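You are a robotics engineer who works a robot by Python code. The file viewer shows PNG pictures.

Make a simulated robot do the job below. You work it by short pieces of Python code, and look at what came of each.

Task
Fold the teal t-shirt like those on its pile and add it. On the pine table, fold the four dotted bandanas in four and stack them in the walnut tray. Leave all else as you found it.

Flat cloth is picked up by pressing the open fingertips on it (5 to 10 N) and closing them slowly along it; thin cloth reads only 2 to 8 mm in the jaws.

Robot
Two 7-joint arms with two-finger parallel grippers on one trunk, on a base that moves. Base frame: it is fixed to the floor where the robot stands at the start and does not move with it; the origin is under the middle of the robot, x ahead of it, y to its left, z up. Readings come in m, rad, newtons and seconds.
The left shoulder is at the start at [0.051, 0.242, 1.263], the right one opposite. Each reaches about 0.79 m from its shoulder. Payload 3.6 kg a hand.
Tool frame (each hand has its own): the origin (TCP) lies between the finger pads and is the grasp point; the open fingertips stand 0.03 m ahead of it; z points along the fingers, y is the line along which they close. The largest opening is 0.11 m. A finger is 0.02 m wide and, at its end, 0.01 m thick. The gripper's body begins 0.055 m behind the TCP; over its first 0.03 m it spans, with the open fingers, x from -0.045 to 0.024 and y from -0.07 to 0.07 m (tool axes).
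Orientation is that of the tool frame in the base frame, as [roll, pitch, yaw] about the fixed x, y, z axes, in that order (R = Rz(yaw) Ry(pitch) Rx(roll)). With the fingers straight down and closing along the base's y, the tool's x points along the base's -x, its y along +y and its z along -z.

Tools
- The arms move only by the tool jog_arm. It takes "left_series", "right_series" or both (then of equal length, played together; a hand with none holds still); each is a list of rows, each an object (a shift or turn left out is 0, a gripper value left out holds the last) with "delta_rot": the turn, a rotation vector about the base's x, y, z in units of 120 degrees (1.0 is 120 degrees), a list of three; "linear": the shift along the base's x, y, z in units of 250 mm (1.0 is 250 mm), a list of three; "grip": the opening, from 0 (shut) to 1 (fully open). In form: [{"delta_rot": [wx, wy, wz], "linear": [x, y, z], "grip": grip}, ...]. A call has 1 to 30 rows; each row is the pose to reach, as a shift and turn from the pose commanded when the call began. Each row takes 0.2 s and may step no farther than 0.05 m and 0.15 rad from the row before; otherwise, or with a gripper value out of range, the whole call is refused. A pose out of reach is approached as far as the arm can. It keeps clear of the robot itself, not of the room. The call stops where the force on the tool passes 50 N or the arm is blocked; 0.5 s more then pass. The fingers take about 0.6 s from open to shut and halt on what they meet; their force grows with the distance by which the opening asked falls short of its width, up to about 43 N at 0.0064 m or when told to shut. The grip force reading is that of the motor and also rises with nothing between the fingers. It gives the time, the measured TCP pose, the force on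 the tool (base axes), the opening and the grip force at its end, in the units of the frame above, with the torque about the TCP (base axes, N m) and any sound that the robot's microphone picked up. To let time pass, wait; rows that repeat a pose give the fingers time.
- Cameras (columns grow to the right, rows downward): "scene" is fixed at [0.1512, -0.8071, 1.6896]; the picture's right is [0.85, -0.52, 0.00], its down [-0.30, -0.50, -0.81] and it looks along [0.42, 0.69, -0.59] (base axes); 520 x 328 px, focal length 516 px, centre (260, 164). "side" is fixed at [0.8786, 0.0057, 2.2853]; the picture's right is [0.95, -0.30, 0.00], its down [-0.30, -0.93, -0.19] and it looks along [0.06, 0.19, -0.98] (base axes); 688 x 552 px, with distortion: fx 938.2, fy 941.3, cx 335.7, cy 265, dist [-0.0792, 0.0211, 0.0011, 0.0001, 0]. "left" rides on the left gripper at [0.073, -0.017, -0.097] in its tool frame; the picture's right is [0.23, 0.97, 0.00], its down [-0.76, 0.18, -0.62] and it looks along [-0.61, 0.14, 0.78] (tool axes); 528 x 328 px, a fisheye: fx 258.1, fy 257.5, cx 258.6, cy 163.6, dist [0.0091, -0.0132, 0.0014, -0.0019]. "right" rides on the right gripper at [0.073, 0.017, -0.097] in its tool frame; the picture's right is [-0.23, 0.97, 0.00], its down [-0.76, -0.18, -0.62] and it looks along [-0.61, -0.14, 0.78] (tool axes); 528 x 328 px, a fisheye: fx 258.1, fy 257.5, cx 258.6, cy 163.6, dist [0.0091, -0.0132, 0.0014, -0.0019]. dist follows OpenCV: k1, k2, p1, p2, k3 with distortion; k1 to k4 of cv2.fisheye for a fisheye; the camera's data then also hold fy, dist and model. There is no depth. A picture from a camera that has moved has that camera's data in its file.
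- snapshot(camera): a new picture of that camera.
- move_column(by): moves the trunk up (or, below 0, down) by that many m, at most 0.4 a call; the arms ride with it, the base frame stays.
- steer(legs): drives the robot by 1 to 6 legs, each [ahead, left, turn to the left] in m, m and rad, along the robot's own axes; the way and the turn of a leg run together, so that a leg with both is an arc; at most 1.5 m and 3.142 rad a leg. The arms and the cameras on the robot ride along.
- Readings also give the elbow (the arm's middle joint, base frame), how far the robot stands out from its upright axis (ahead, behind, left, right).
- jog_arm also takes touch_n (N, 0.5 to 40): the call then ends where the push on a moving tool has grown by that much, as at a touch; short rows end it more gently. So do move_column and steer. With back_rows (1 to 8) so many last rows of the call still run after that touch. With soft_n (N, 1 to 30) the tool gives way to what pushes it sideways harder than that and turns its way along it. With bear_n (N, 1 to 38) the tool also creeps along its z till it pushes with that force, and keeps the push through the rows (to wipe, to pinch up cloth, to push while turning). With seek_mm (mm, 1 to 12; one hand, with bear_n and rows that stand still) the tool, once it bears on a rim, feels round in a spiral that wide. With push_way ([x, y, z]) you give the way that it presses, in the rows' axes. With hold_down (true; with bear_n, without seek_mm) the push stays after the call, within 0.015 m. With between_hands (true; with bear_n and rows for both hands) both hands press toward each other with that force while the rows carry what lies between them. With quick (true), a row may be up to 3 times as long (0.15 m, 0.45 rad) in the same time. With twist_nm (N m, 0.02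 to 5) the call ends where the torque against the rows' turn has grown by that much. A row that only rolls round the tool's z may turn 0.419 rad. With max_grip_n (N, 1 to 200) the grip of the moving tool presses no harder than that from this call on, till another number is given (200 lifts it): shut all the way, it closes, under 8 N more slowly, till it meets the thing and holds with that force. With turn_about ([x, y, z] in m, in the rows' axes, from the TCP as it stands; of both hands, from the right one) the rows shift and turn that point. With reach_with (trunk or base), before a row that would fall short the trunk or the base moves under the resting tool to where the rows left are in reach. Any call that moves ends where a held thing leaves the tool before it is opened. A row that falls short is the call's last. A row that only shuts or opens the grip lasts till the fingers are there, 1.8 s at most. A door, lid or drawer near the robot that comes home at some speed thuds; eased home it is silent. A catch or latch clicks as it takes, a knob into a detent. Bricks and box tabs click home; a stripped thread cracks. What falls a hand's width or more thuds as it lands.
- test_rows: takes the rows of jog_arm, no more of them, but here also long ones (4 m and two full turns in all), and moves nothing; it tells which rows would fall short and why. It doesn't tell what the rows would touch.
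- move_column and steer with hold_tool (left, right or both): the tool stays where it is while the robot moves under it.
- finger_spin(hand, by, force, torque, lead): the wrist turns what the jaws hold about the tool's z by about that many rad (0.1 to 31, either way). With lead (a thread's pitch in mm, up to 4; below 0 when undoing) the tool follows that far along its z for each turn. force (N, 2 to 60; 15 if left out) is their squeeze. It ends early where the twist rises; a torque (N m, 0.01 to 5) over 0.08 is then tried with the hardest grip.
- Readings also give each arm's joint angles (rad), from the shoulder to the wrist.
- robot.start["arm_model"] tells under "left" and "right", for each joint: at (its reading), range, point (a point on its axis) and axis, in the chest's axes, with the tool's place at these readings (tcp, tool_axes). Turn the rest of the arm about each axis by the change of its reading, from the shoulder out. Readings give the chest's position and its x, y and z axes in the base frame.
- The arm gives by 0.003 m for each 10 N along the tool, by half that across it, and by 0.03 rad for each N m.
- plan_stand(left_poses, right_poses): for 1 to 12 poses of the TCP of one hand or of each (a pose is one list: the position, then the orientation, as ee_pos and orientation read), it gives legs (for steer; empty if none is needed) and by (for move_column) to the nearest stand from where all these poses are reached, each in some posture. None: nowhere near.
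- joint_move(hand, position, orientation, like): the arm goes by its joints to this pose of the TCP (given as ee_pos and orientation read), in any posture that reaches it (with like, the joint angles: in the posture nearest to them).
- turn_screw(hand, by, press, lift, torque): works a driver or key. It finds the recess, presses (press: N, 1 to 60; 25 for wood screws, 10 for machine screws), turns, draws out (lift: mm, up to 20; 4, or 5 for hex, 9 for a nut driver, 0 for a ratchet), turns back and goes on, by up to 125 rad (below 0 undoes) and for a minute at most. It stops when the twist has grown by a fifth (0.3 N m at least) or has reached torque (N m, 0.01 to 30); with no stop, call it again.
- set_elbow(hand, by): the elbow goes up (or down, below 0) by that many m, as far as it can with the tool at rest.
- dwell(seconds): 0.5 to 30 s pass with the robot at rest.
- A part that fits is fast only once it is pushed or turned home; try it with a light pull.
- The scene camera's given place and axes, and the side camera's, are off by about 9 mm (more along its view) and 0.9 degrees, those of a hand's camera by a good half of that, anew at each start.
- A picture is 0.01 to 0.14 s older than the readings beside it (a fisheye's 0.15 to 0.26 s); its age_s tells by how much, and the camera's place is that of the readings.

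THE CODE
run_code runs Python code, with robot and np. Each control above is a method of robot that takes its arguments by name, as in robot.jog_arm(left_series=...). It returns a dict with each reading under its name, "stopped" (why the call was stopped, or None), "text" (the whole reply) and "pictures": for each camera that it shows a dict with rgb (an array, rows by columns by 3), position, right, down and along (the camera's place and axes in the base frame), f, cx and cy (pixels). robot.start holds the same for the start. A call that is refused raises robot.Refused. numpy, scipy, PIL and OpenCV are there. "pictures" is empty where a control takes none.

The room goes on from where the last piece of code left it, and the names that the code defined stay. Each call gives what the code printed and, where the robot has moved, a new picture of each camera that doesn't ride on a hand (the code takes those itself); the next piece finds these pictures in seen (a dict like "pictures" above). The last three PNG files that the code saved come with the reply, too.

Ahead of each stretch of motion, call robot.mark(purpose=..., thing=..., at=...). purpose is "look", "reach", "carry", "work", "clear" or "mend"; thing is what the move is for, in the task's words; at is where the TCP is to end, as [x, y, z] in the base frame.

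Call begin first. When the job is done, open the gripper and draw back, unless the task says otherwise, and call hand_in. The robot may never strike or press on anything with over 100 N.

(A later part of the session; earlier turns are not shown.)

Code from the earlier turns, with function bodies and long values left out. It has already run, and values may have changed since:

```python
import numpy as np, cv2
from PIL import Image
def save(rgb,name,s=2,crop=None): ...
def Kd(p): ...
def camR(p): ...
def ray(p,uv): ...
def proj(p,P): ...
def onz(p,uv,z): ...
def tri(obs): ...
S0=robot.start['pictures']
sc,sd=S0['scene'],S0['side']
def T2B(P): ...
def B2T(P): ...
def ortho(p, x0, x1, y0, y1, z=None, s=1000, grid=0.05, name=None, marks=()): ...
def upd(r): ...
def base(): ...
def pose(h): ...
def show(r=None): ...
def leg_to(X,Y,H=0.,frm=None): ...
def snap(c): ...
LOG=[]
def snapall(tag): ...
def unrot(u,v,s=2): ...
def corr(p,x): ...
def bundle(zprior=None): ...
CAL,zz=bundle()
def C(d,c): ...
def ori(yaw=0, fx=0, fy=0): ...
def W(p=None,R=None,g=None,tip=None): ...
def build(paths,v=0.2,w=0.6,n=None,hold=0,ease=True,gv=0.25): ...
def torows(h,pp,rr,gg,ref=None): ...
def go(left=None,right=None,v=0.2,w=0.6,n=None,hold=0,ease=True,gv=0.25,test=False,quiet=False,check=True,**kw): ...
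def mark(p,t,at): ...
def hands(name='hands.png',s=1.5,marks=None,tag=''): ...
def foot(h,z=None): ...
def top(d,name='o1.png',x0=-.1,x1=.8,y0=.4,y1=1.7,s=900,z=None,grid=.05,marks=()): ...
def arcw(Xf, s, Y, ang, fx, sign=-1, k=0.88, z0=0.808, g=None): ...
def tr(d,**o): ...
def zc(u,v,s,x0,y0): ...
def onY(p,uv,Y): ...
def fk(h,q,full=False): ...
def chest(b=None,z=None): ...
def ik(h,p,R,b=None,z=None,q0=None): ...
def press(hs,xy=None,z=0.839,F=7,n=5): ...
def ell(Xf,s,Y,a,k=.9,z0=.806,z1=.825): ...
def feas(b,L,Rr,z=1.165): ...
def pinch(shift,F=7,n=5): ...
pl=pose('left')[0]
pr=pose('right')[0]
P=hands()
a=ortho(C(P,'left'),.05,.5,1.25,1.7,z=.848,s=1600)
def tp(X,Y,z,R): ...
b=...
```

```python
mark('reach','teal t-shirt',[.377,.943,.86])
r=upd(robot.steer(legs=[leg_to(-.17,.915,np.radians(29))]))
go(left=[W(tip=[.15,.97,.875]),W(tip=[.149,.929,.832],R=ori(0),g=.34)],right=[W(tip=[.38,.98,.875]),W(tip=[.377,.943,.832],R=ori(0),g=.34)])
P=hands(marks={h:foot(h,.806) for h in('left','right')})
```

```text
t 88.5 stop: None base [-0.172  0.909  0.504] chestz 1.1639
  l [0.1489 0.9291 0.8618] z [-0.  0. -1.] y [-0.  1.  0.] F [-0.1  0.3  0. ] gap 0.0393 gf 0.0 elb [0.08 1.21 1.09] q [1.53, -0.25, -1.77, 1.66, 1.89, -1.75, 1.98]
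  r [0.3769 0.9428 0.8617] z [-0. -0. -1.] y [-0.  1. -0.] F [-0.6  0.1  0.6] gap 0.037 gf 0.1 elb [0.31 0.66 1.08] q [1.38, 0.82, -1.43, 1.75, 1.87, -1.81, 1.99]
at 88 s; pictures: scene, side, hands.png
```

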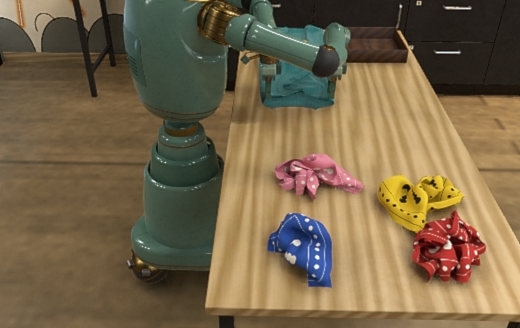

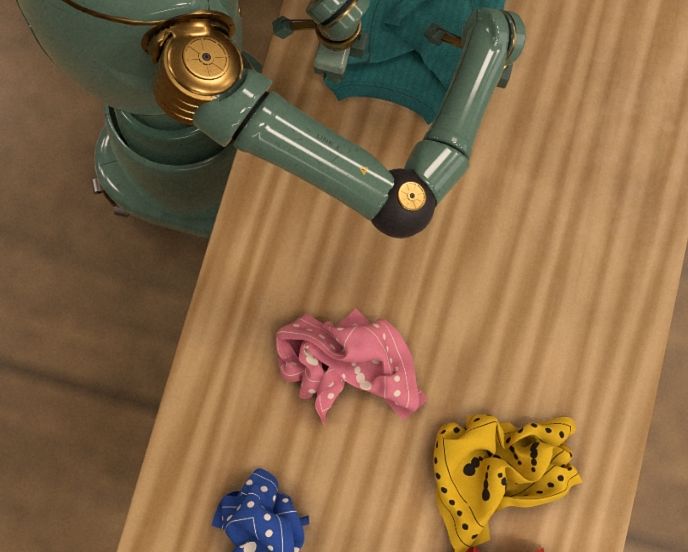

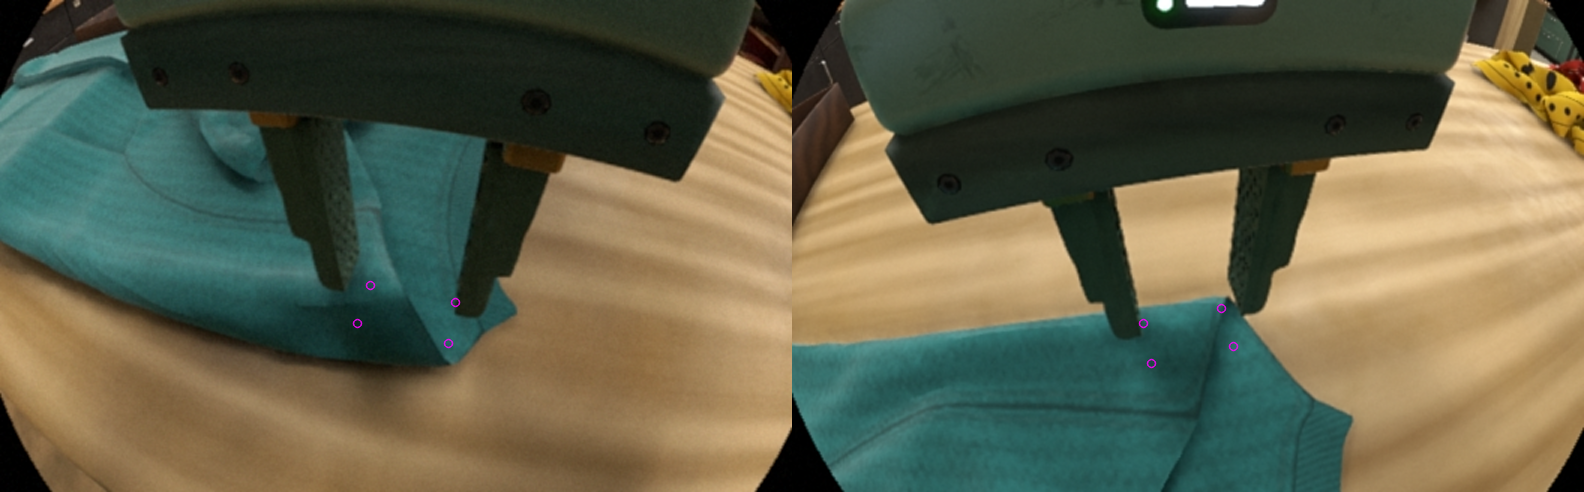

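```python
press(['left','right'],{'left':[.148,.926],'right':[.377,.941]},z=.841,n=6)
pinch({'left':[0,.015,0],'right':[0,.015,0]})
pts=((.952,.835,0,0),(1.0,.905,8,.004),(1.12,1.035,18,.008),(1.255,1.135,28,.01))
Lw=[W(tip=[.148+dx*.5,y,z],R=ori(0,0,f*.7)) for y,z,f,dx in pts]
Rw=[W(tip=[.377+dx*.5,y+.012,z-.0*dx],R=ori(0,f*.5,f)) for y,z,f,dx in pts]
mark('work','teal t-shirt',Rw[-1]['tip'])
go(left=Lw,right=Rw,v=.15)
P=hands(); save(P['scene']['rgb'],'c.png',6,(230,0,370,120))
```

```text
t 91.0 stop: None base [-0.172  0.909  0.504] chestz 1.1639
  l [0.1483 0.9263 0.8353] z [-0.    0.01 -1.  ] y [-0.    1.    0.01] F [-0.7  1.6  5.1] gap 0.0363 gf 0.1 elb [0.08 1.2  1.08] q [1.47, -0.26, -1.81, 1.61, 1.83, -1.72, 1.96]
  r [0.3769 0.9418 0.8361] z [-0. -0. -1.] y [-0.  1. -0.] F [-0.8 -1.1  3.8] gap 0.037 gf 0.0 elb [0.31 0.66 1.07] q [1.33, 0.8, -1.43, 1.72, 1.8, -1.75, 1.95]
t 92.9 stop: None base [-0.172  0.909  0.504] chestz 1.1639
  l [0.1481 0.9399 0.8352] z [-0. -0. -1.] y [ 0.  1. -0.] F [ 0.1 -2.   6.4] gap 0.0026 gf 43.3 elb [0.08 1.22 1.08] q [1.48, -0.22, -1.81, 1.66, 1.82, -1.71, 1.94]
  r [0.3769 0.9553 0.8365] z [ 0.   -0.01 -1.  ] y [-0.    1.   -0.01] F [-1.5 -1.9  7.3] gap 0.0026 gf 36.7 elb [0.31 0.68 1.07] q [1.34, 0.76, -1.44, 1.68, 1.81, -1.76, 1.97]
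t 97.0 stop: None base [-0.172  0.909  0.504] chestz 1.1635
  l [0.1528 1.2468 1.1606] z [ 0.    0.34 -0.94] y [0.   0.94 0.34] F [ 0.   0.  -0.4] gap 0.0026 gf 42.9 elb [-0.06  1.38  1.32] q [2.33, 0.47, -1.69, 1.83, 2.74, -2.33, 1.66]
  r [0.3754 1.2542 1.1577] z [ 0.23  0.47 -0.85] y [-0.06  0.88  0.47] F [-1.  -0.1  0.2] gap 0.0026 gf 36.2 elb [0.28 0.9  1.21] q [1.88, 0.04, -1.22, 1.0, 1.84, -1.72, 1.98]
at 98 s; pictures: scene, side, hands.png, c.png
```

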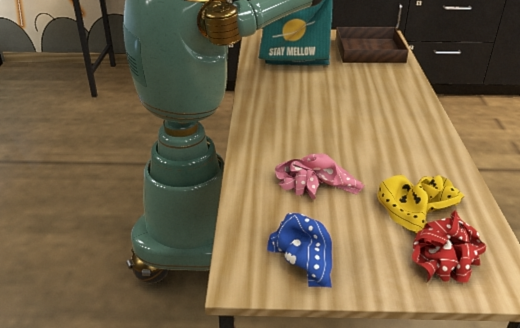

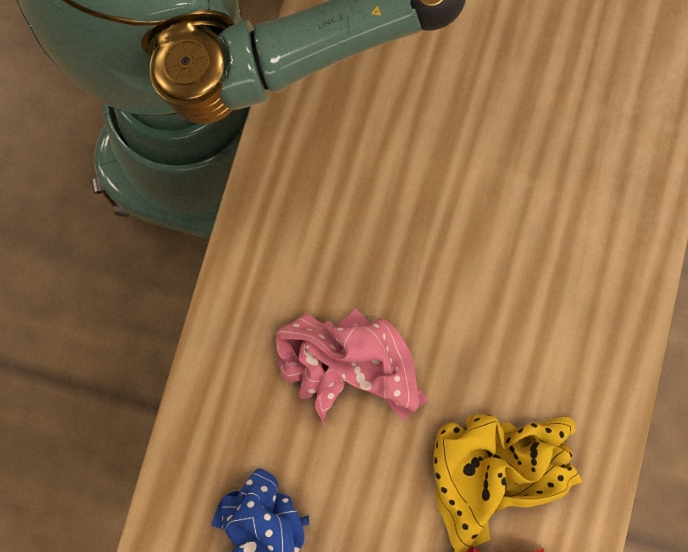

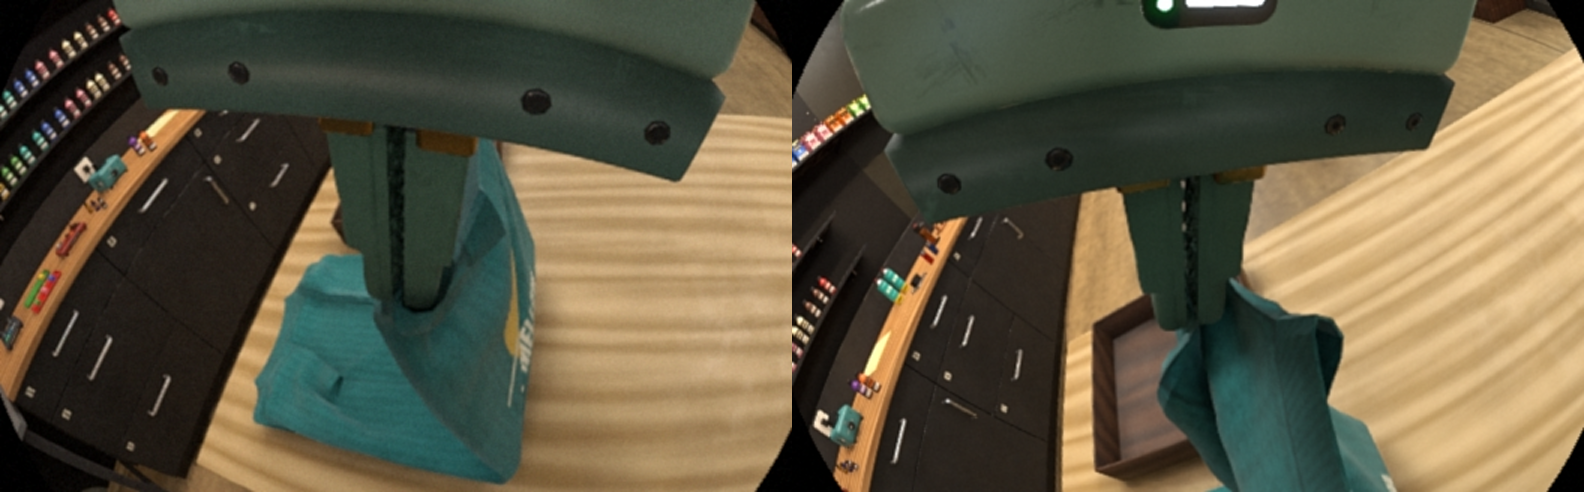

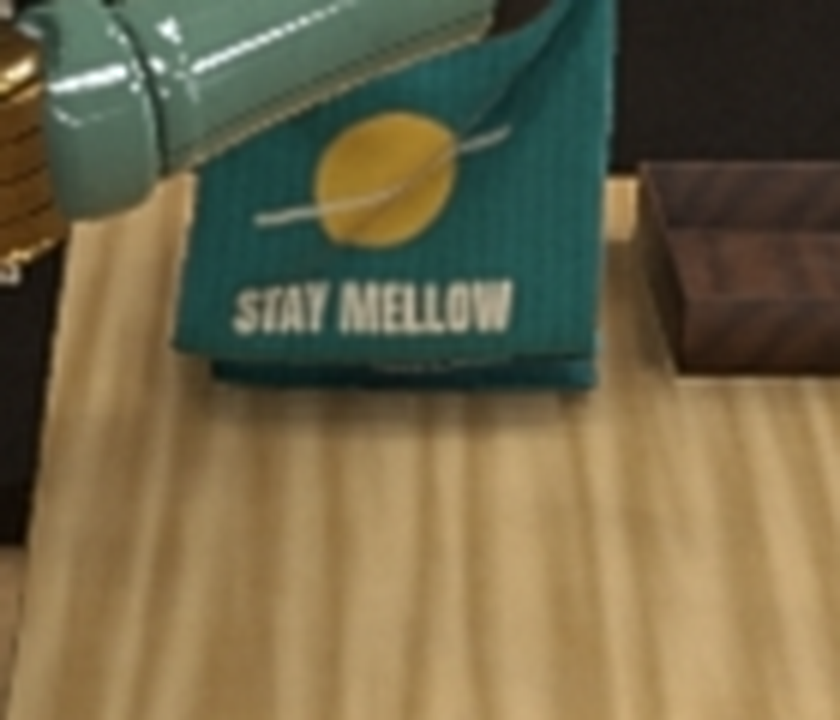

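```python
b=[-.158,1.225,np.radians(32)]
for h in('left','right'):
    q,e,er=ik(h,*pose(h),b,1.165); print(h,q.round(2),round(e,4),round(er,3))
o=feas(b,[tp(.15,1.55,.87,ori(0,0,0))],[tp(.385,1.565,.87,ori(0,15,0)),tp(.385,1.6,.87,ori(0,25,0))]);print(o)
b=[-.158,1.21,np.radians(32)]
for h in('left','right'):
    q,e,er=ik(h,*pose(h),b,1.165); print(h,q.round(2),round(e,4),round(er,3))
o=feas(b,[tp(.15,1.55,.87,ori(0,0,0))],[tp(.385,1.565,.87,ori(0,15,0)),tp(.385,1.6,.87,ori(0,25,0))]);print(o)
```

```text
left [ 2.4  -0.39 -1.44  1.44  2.85 -2.25  2.08] 0.006 0.067
right [ 1.87  1.16 -1.16  2.09  2.23 -1.8   2.1 ] 0.0 0.0
[(np.float64(1.9476534345953205), np.float64(2.8731971018212813e-06)), (np.float64(0.6311775479476841), np.float64(2.3599104101788166e-05)), (np.float64(0.34958275954249485), np.float64(0.002750938270535455))]
left [ 2.4  -0.35 -1.46  1.48  2.85 -2.23  2.05] 0.0057 0.061
right [ 1.87  1.11 -1.17  2.07  2.21 -1.8   2.12] 0.0 0.0
[(np.float64(1.9330735975391136), np.float64(2.537035835631977e-06)), (np.float64(0.3359303383921461), np.float64(0.00010349902001027925)), (np.float64(0.36435855345507057), np.float64(0.013861783992235444))]
at 98 s; pictures: none, as the robot has not moved
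```

```python
b=[-.158,1.24,np.radians(32)]
RL=ori(0,6,-4);RR=ori(0,16,30)
print(ik('left',*tp(.155,1.278,1.122,RL),b,1.165),ik('right',*tp(.384,1.29,1.122,RR),b,1.165))
go(left=W(tip=[.155,1.278,1.122],R=RL),right=W(tip=[.384,1.29,1.122],R=RR),v=.15)
r=upd(robot.steer(legs=[leg_to(*b)],hold_tool='both')); show()
pts=((1.37,1.05,-10,8),(1.47,.95,-20,-5),(1.525,.895,-22,-10))
Lw=[W(tip=[.155,y,z],R=ori(0,3,f)) for y,z,f,f2 in pts]
Rw=[W(tip=[.384,y+.012,z],R=ori(0,18,f2)) for y,z,f,f2 in pts]
go(left=Lw,right=Rw,v=.15,test=True)
```

```text
(array([ 2.26572942, -0.12874217, -1.39934155,  1.70250113,  2.58268412,
       -1.80505085,  1.89053389]), np.float64(2.6516899040074414e-06), np.float64(1.1246120087261274e-05)) (array([ 1.81710397,  1.16759973, -1.14953183,  2.13641836,  2.12928591,
       -1.73060086,  2.08883099]), np.float64(7.655429234146812e-06), np.float64(2.581961898305697e-05))
t 100.6 stop: None base [-0.172  0.909  0.504] chestz 1.1651
  l [0.152  1.2798 1.1518] z [ 0.11 -0.07 -0.99] y [ 0.    1.   -0.07] F [ 0.1  0.3 -0.2] gap 0.0026 gf 42.7 elb [-0.1   1.44  1.25] q [2.06, 0.73, -1.4, 1.82, 2.66, -2.17, 1.42]
  r [0.3761 1.275  1.1468] z [ 0.26  0.49 -0.83] y [-0.07  0.87  0.49] F [-1.3 -0.4  0.1] gap 0.0026 gf 36.0 elb [0.27 0.91 1.21] q [1.86, -0.01, -1.23, 0.95, 1.74, -1.64, 1.94]
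t 107.9 stop: None base [-0.161  1.24   0.551] chestz 1.1651
  l [0.1505 1.2759 1.1524] z [ 0.11 -0.07 -0.99] y [ 0.01  1.   -0.07] F [-0.2  0.2 -0.3] gap 0.0026 gf 43.0 elb [0.04 1.56 1.32] q [2.28, -0.14, -1.4, 1.71, 2.58, -1.8, 1.91]
  r [0.374  1.2708 1.1467] z [ 0.27  0.49 -0.83] y [-0.07  0.87  0.49] F [-1.3 -0.1  0.3] gap 0.0026 gf 35.4 elb [0.3  0.92 1.18] q [1.77, 1.17, -1.09, 2.15, 2.14, -1.76, 2.11]
13 rows: every row is in reach
at 108 s; pictures: scene, side
```

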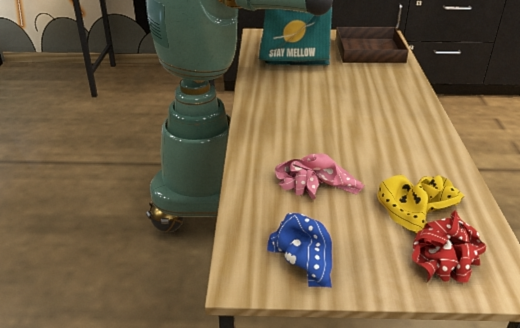

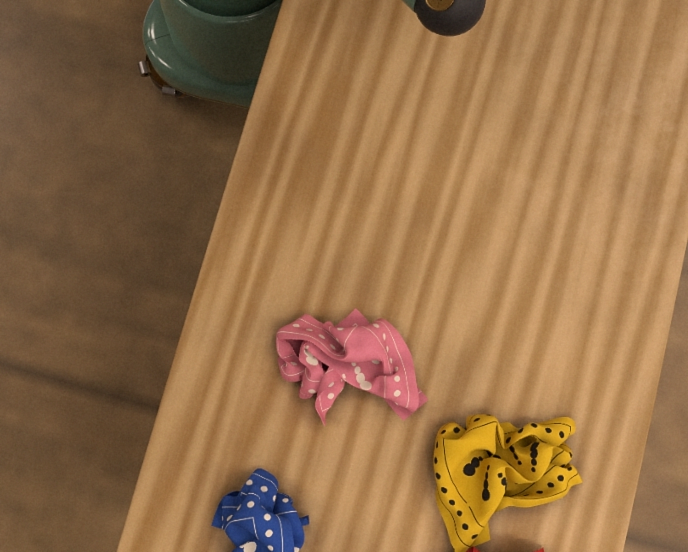

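```python
pts=((1.37,1.055,-10,10),(1.475,.955,-20,-3),(1.535,.895,-22,-8))
Lw=[W(tip=[.153,y,z],R=ori(0,3,f)) for y,z,f,f2 in pts]
Rw=[W(tip=[.385,y-.012,z],R=ori(0,16,f2)) for y,z,f,f2 in pts]
mark('work','teal t-shirt',Rw[-1]['tip'])
go(left=Lw,right=Rw,v=.14)
P=hands(); save(P['scene']['rgb'],'c.png',8,(240,0,360,80))
a=ortho(C(P,'left'),.05,.5,1.2,1.7,z=.86,s=1500); b=ortho(C(P,'right'),.05,.5,1.2,1.7,z=.86,s=1500)
Image.fromarray(np.hstack([a,b])).save('o1.png')
```

```text
t 111.9 stop: None base [-0.161  1.24   0.551] chestz 1.1652
  l [0.1519 1.546  0.9226] z [ 0.05 -0.37 -0.93] y [ 0.01  0.93 -0.37] F [ 0.3 -0.1  0.3] gap 0.0026 gf 43.1 elb [-0.1   1.77  1.09] q [1.44, 0.7, -1.41, 1.94, 2.1, -1.61, 1.11]
  r [0.3764 1.526  0.9228] z [ 0.28 -0.13 -0.95] y [ 0.02  0.99 -0.13] F [-1.3 -0.1  0.9] gap 0.0026 gf 36.0 elb [0.28 1.26 1.13] q [1.62, -0.01, -1.58, 0.97, 1.85, -1.99, 2.19]
at 113 s; pictures: scene, side, hands.png, c.png, o1.png
```

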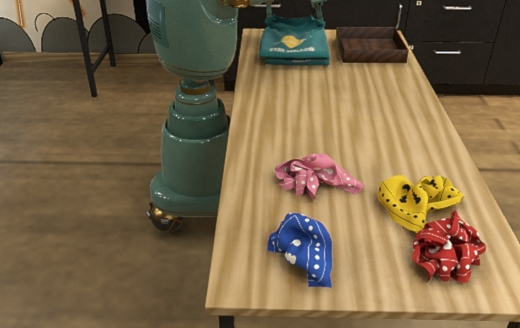

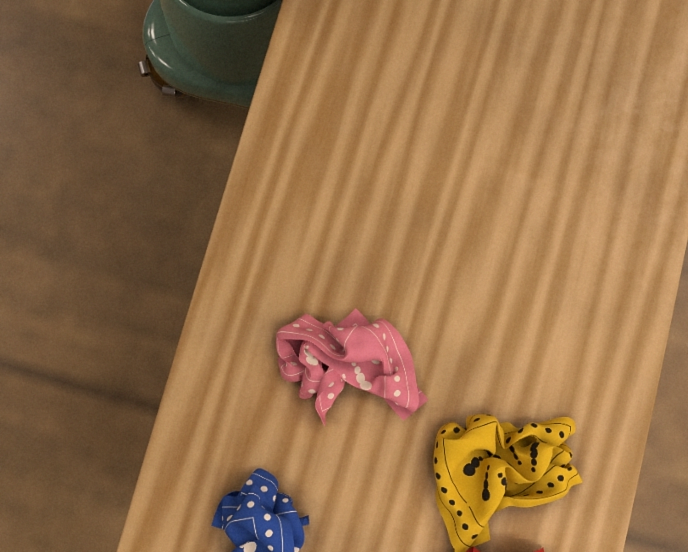

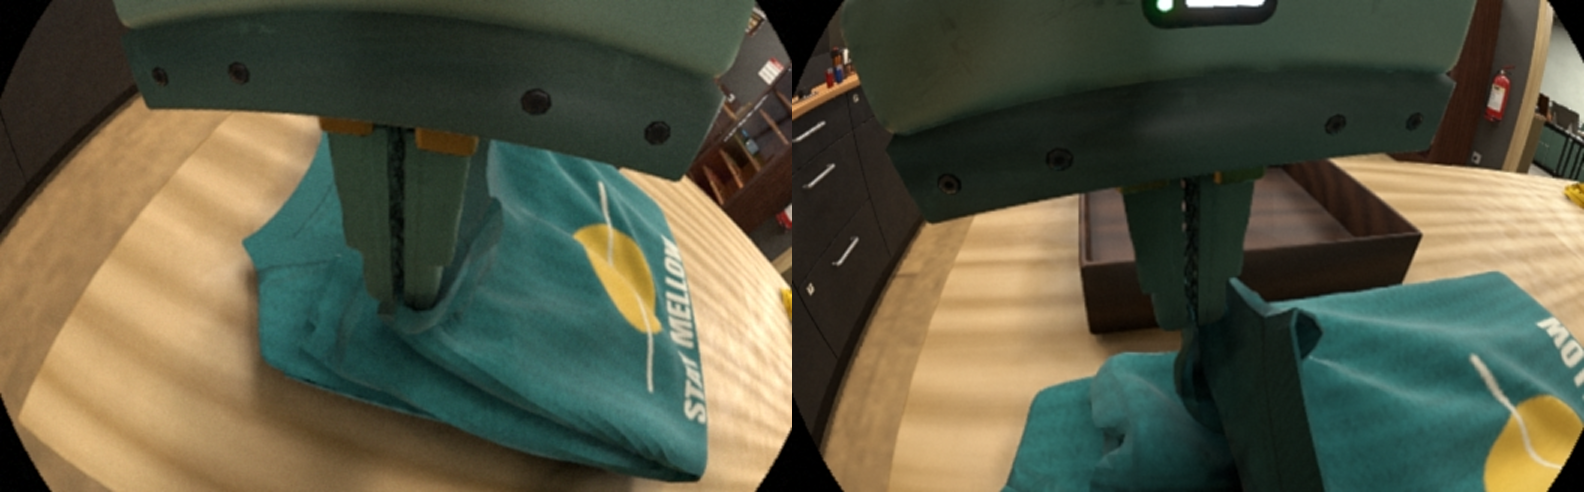

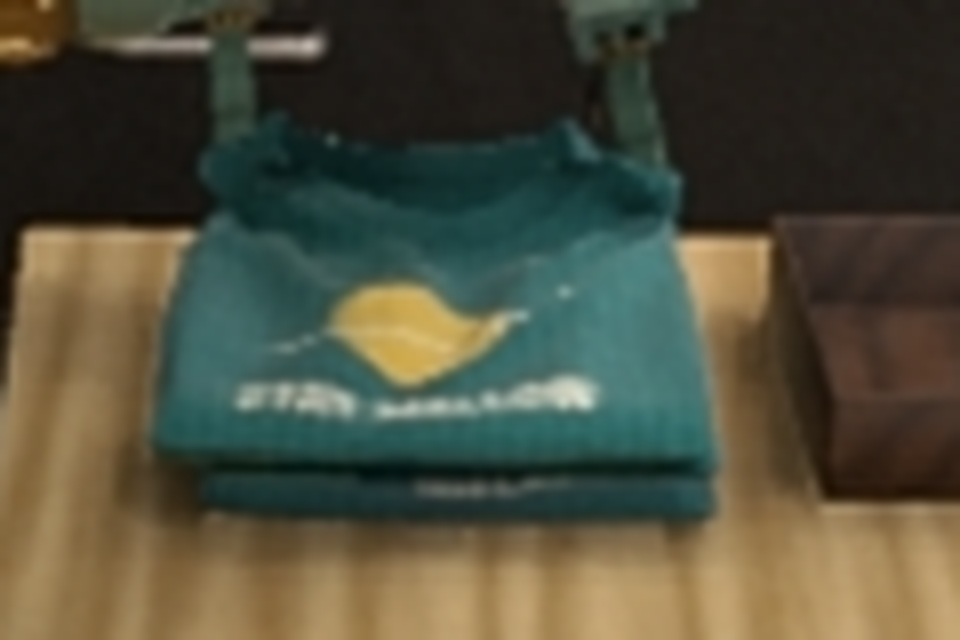

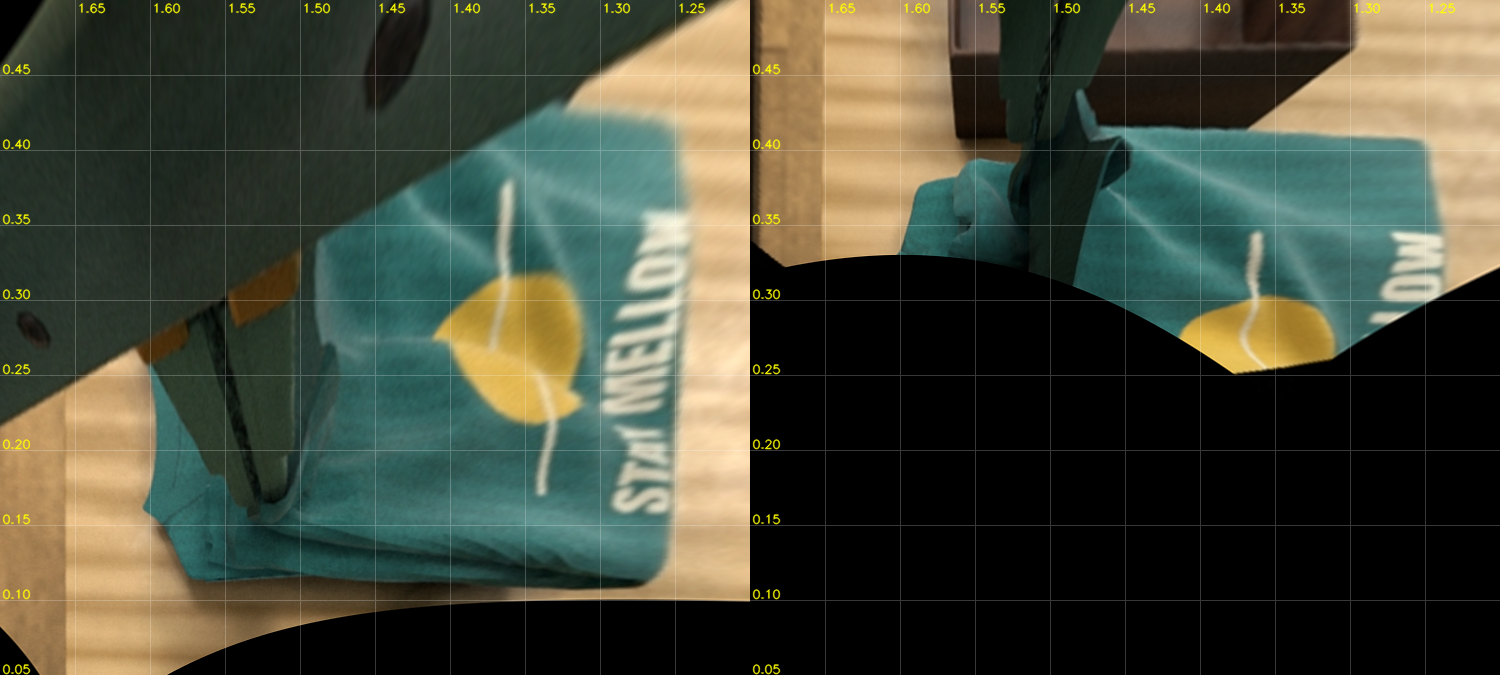

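```python
Lw=[W(tip=[.147,1.555,.888],R=ori(0,0,-30)),W(tip=[.143,1.566,.872],R=ori(0,0,-36))]
Rw=[W(tip=[.387,1.545,.888],R=ori(0,18,-8)),W(tip=[.388,1.556,.872],R=ori(0,20,-8))]
mark('work','teal t-shirt',Rw[-1]['tip'])
go(left=Lw,right=Rw,v=.06)
P=hands(); save(P['scene']['rgb'],'c.png',8,(240,0,360,80))
```

```text
t 114.4 stop: None base [-0.161  1.24   0.551] chestz 1.1652
  l [0.1427 1.5842 0.8963] z [ 0.   -0.59 -0.81] y [-0.    0.81 -0.59] F [ 1.5 -0.2  0.3] gap 0.0026 gf 42.8 elb [-0.14  1.77  1.07] q [1.3, 0.79, -1.33, 1.74, 2.33, -1.59, 0.77]
  r [0.3772 1.5612 0.9007] z [ 0.34 -0.14 -0.93] y [ 0.02  0.99 -0.14] F [-2.5 -0.7  1.3] gap 0.0026 gf 36.3 elb [0.24 1.31 1.11] q [1.58, -0.2, -1.6, 0.65, 1.7, -1.88, 2.04]
at 115 s; pictures: scene, side, hands.png, c.png
```

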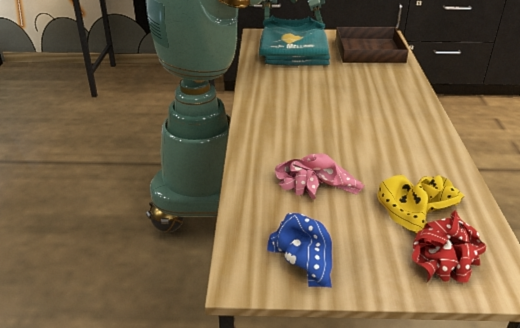

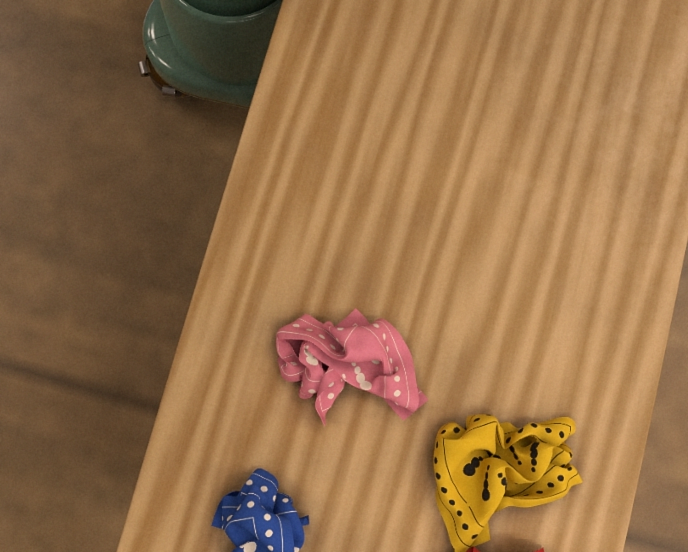

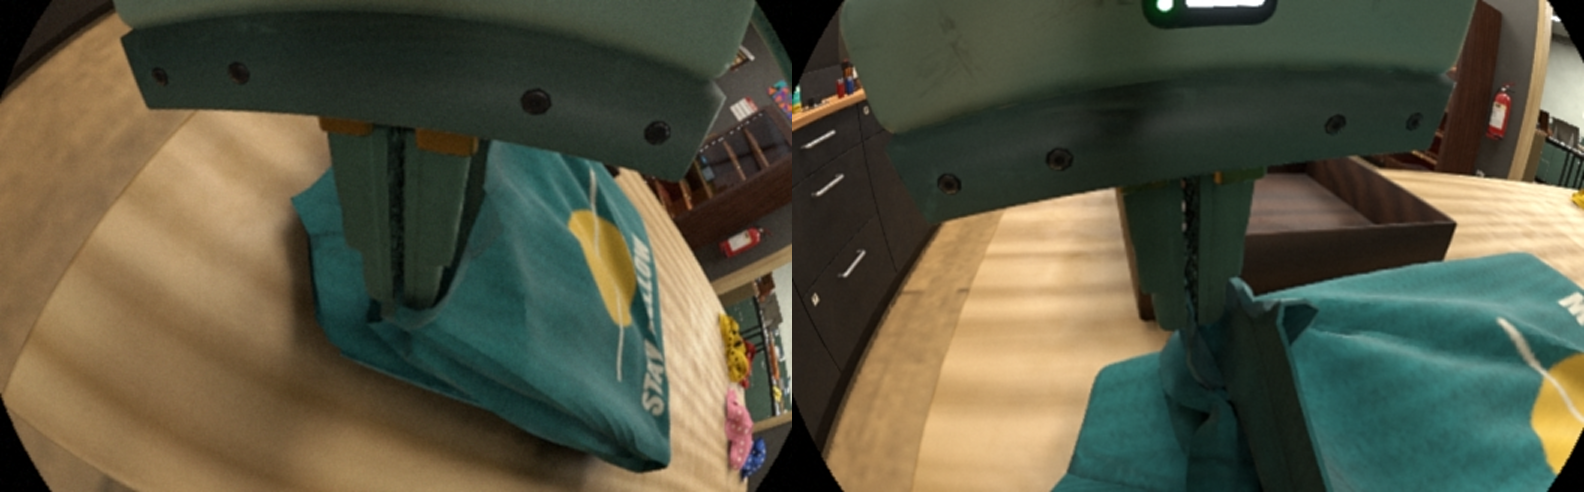

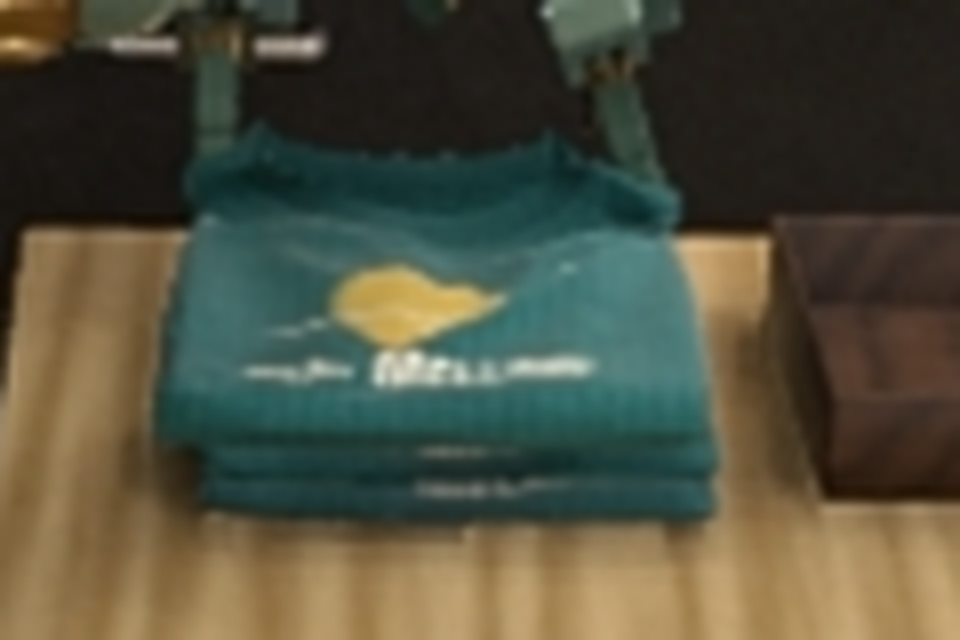

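```python
Lw=[W(tip=[.143,1.574,.873],g=.15),W(tip=[.143,1.588,.888],g=.17),W(tip=[.15,1.57,.96],R=ori(0,0,-10))]
Rw=[W(tip=[.388,1.564,.873],R=ori(0,21,-4),g=.15),W(tip=[.388,1.576,.89],R=ori(0,22,2),g=.17),W(tip=[.38,1.555,.96],R=ori(0,15,5))]
mark('clear','teal t-shirt',Rw[-1]['tip'])
go(left=Lw,right=Rw,v=.08,gv=.07)
P=hands(); save(P['scene']['rgb'],'c.png',8,(240,0,360,80))
```

```text
t 118.2 stop: None base [-0.161  1.24   0.551] chestz 1.1652
  l [0.1494 1.5753 0.9898] z [ 0.   -0.17 -0.99] y [ 0.    0.99 -0.17] F [-0.2  0.1  0.2] gap 0.0172 gf 0.1 elb [-0.09  1.77  1.16] q [1.71, 0.68, -1.48, 1.95, 2.29, -1.85, 1.29]
  r [0.3734 1.5524 0.9887] z [ 0.25  0.09 -0.96] y [-0.01  1.    0.09] F [-0.9  0.4  0.6] gap 0.0195 gf 0.1 elb [0.3  1.25 1.15] q [1.7, 0.07, -1.47, 1.1, 1.84, -1.89, 2.18]
at 118 s; pictures: scene, side, hands.png, c.png
```

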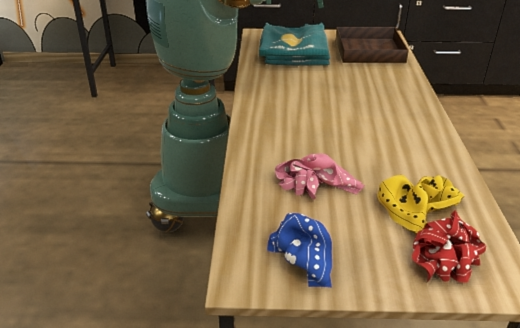

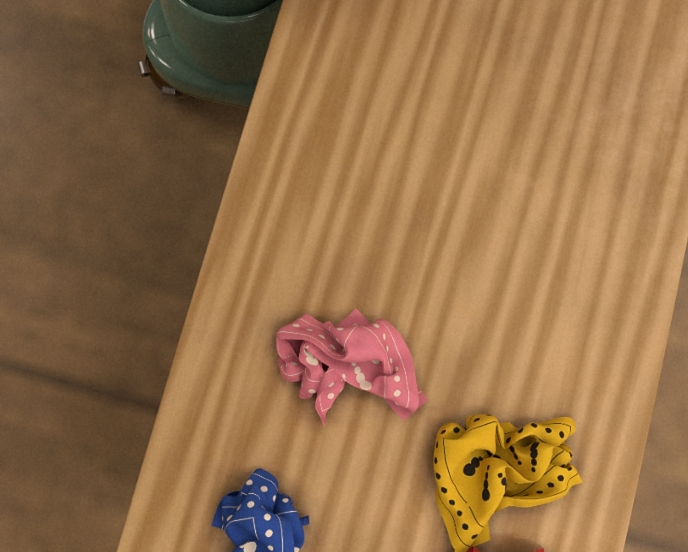

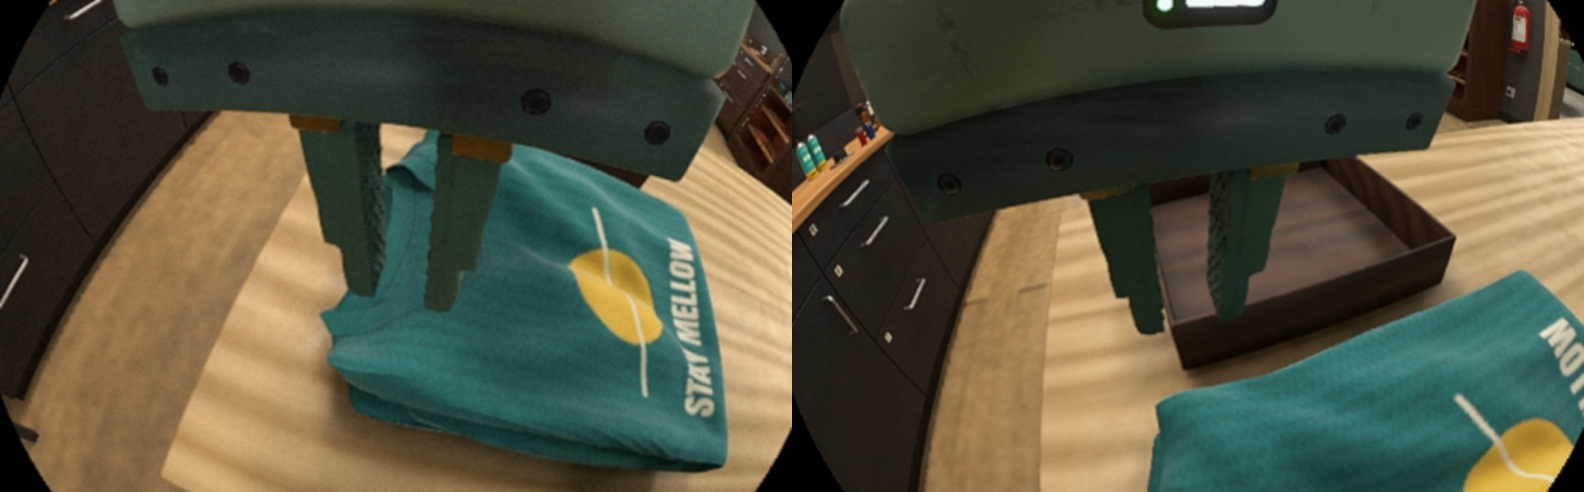

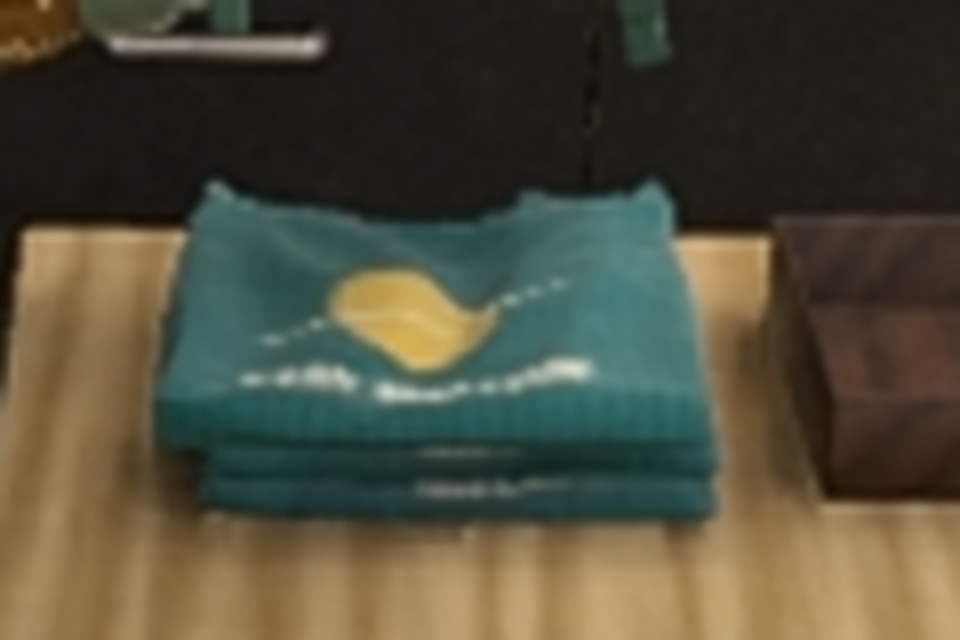

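```python
tr(P,left=unrot(330,360,1.5),scene=zc(215,185,8,240,0))
tr(P,right=unrot(1158-792,403,1.5),scene=zc(655,185,8,240,0))
tr(P,left=unrot(595,208,1.5),scene=zc(568,283,8,240,0),right=unrot(1458-792,396,1.5))
tr(P,left=unrot(645,395,1.5),scene=zc(262,342,8,240,0))
tr(P,left=unrot(724,462,1.5),scene=zc(160,415,8,240,0))
tr(P,left=unrot(684,213,1.5),scene=zc(703,400,8,240,0),right=unrot(1523-792,272,1.5))
a=ortho(C(P,'left'),.05,.5,1.2,1.7,z=.865,s=1500); b=ortho(C(P,'right'),.35,.8,1.2,1.7,z=.865,s=1500)
Image.fromarray(np.hstack([a,b])).save('o1.png')
# tray rim
tr(P,right=unrot(1455-792,238,1.5),scene=zc(835,398,8,240,0))
tr(P,right=unrot(1445-792,283,1.5),scene=zc(825,498,8,240,0))
print(B2T(onz(C(P,'scene'),[zc(*u,8,240,10) for u in((835,318),(1343,318),(1243,138),(775,138))],.865)).round(3))
```

```text
[0.144 1.598 0.862] [array([-0.3,  1.6]), array([-0.3,  0.1])]
[0.397 1.584 0.87 ] [array([0.5, 1.4]), array([-0.3,  0.2])]
[0.334 1.417 0.874] [array([ 0.5, -0. ]), array([-0.6,  0.2]), array([0.5, 3.1])]
[0.171 1.368 0.859] [array([-0. ,  0.4]), array([-0.1,  0. ])]
[0.118 1.265 0.859] [array([-0. ,  0.3]), array([-0.1,  0. ])]
[0.396 1.274 0.867] [array([ 1. , -0.3]), array([-0.2,  0.1]), array([-0.7,  1.7])]
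[0.467 1.299 0.858] [array([0.4, 0.8]), array([-0.3,  0.2])]
[0.465 1.296 0.803] [array([0.9, 1.8]), array([-0.7,  0.4])]
[[0.466 1.284 0.865]
 [0.729 1.292 0.865]
 [0.731 1.556 0.865]
 [0.464 1.548 0.865]]
at 118 s; pictures: o1.png
```

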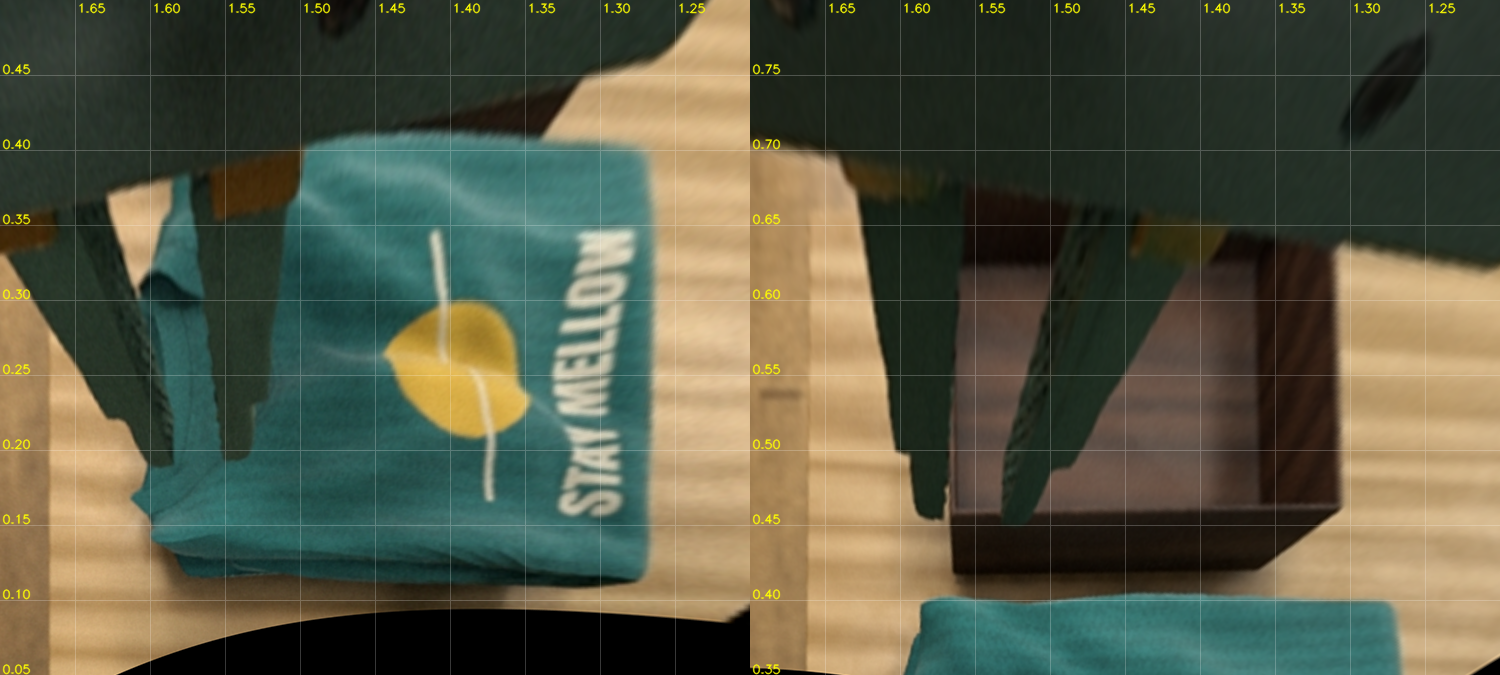

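```python
print([(i,d['r']['time_s']) for i,d in enumerate(LOG)])
def flo(p): 
    im=ortho(p,-1.2,2.6,-1.8,2.8,z=0,s=150,grid=.5)
    for a in [[(.03,0),(.78,0),(.78,1.69),(.03,1.69)]]:
        pts=np.array([[(2.8-y)*150,(2.6-x)*150] for x,y in a]).astype(np.int32); cv2.polylines(im,[pts],True,(255,0,0),1)
    return im
ims=[flo(corr(S0['right'],CAL['right'])),flo(corr(sc,CAL['scene'])),flo(C(LOG[9],'left')),flo(C(LOG[11],'left')),flo(C(LOG[11],'right')),flo(C(LOG[0],'right'))]
Image.fromarray(np.vstack([np.hstack(ims[:2]),np.hstack(ims[2:4]),np.hstack(ims[4:])])).save('o1.png')
```

```text
[(0, 5.7), (1, 9.4), (2, 13.9), (3, 16.1), (4, 24.2), (5, 28.0), (6, 30.5), (7, 32.1), (8, 35.2), (9, 37.9), (10, 42.8), (11, 48.0), (12, 51.8), (13, 55.8), (14, 60.8), (15, 68.8), (16, 74.8), (17, 79.4), (18, 83.5), (19, 88.5), (20, 97.0), (21, 111.9), (22, 114.4), (23, 118.2)]
at 118 s; pictures: o1.png
```

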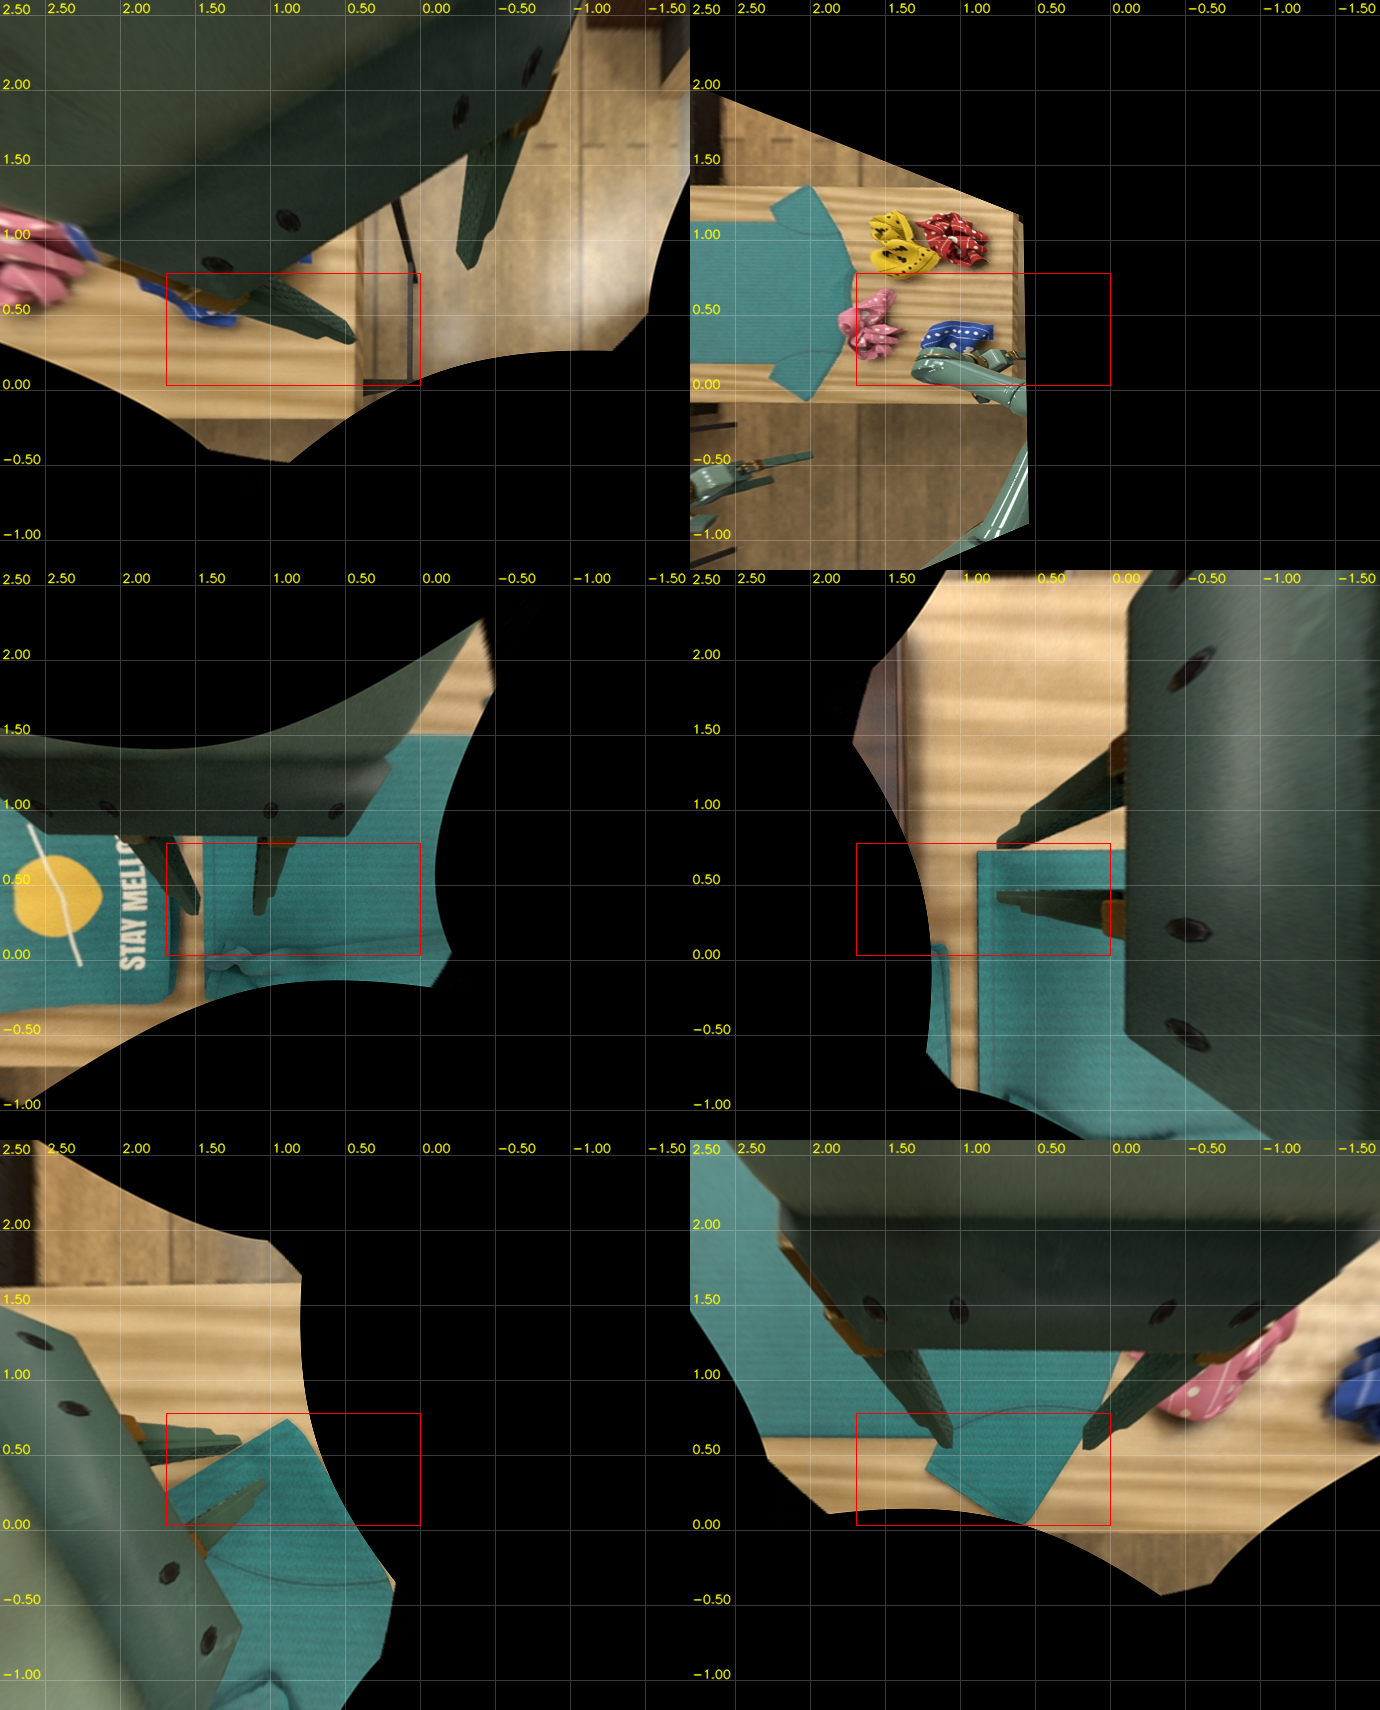

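```python
def avg(c,n=4):
    ps=[snap(c) for i in range(n)]; p=dict(ps[-1]); p['rgb']=np.mean([q['rgb'] for q in ps],axis=0).round().astype(np.uint8); return p
sdp=avg('side'); scp=avg('scene')
a=cv2.resize(sdp['rgb'][295:440,262:440],None,fx=5,fy=5,interpolation=cv2.INTER_CUBIC)
b=cv2.resize(sdp['rgb'][402:547,420:598],None,fx=5,fy=5,interpolation=cv2.INTER_CUBIC)
Image.fromarray(np.hstack([a,b])).save('c.png')
save(scp['rgb'],'d.png',6,(255,140,500,300))
```

```text
at 118 s; pictures: c.png, d.png
```

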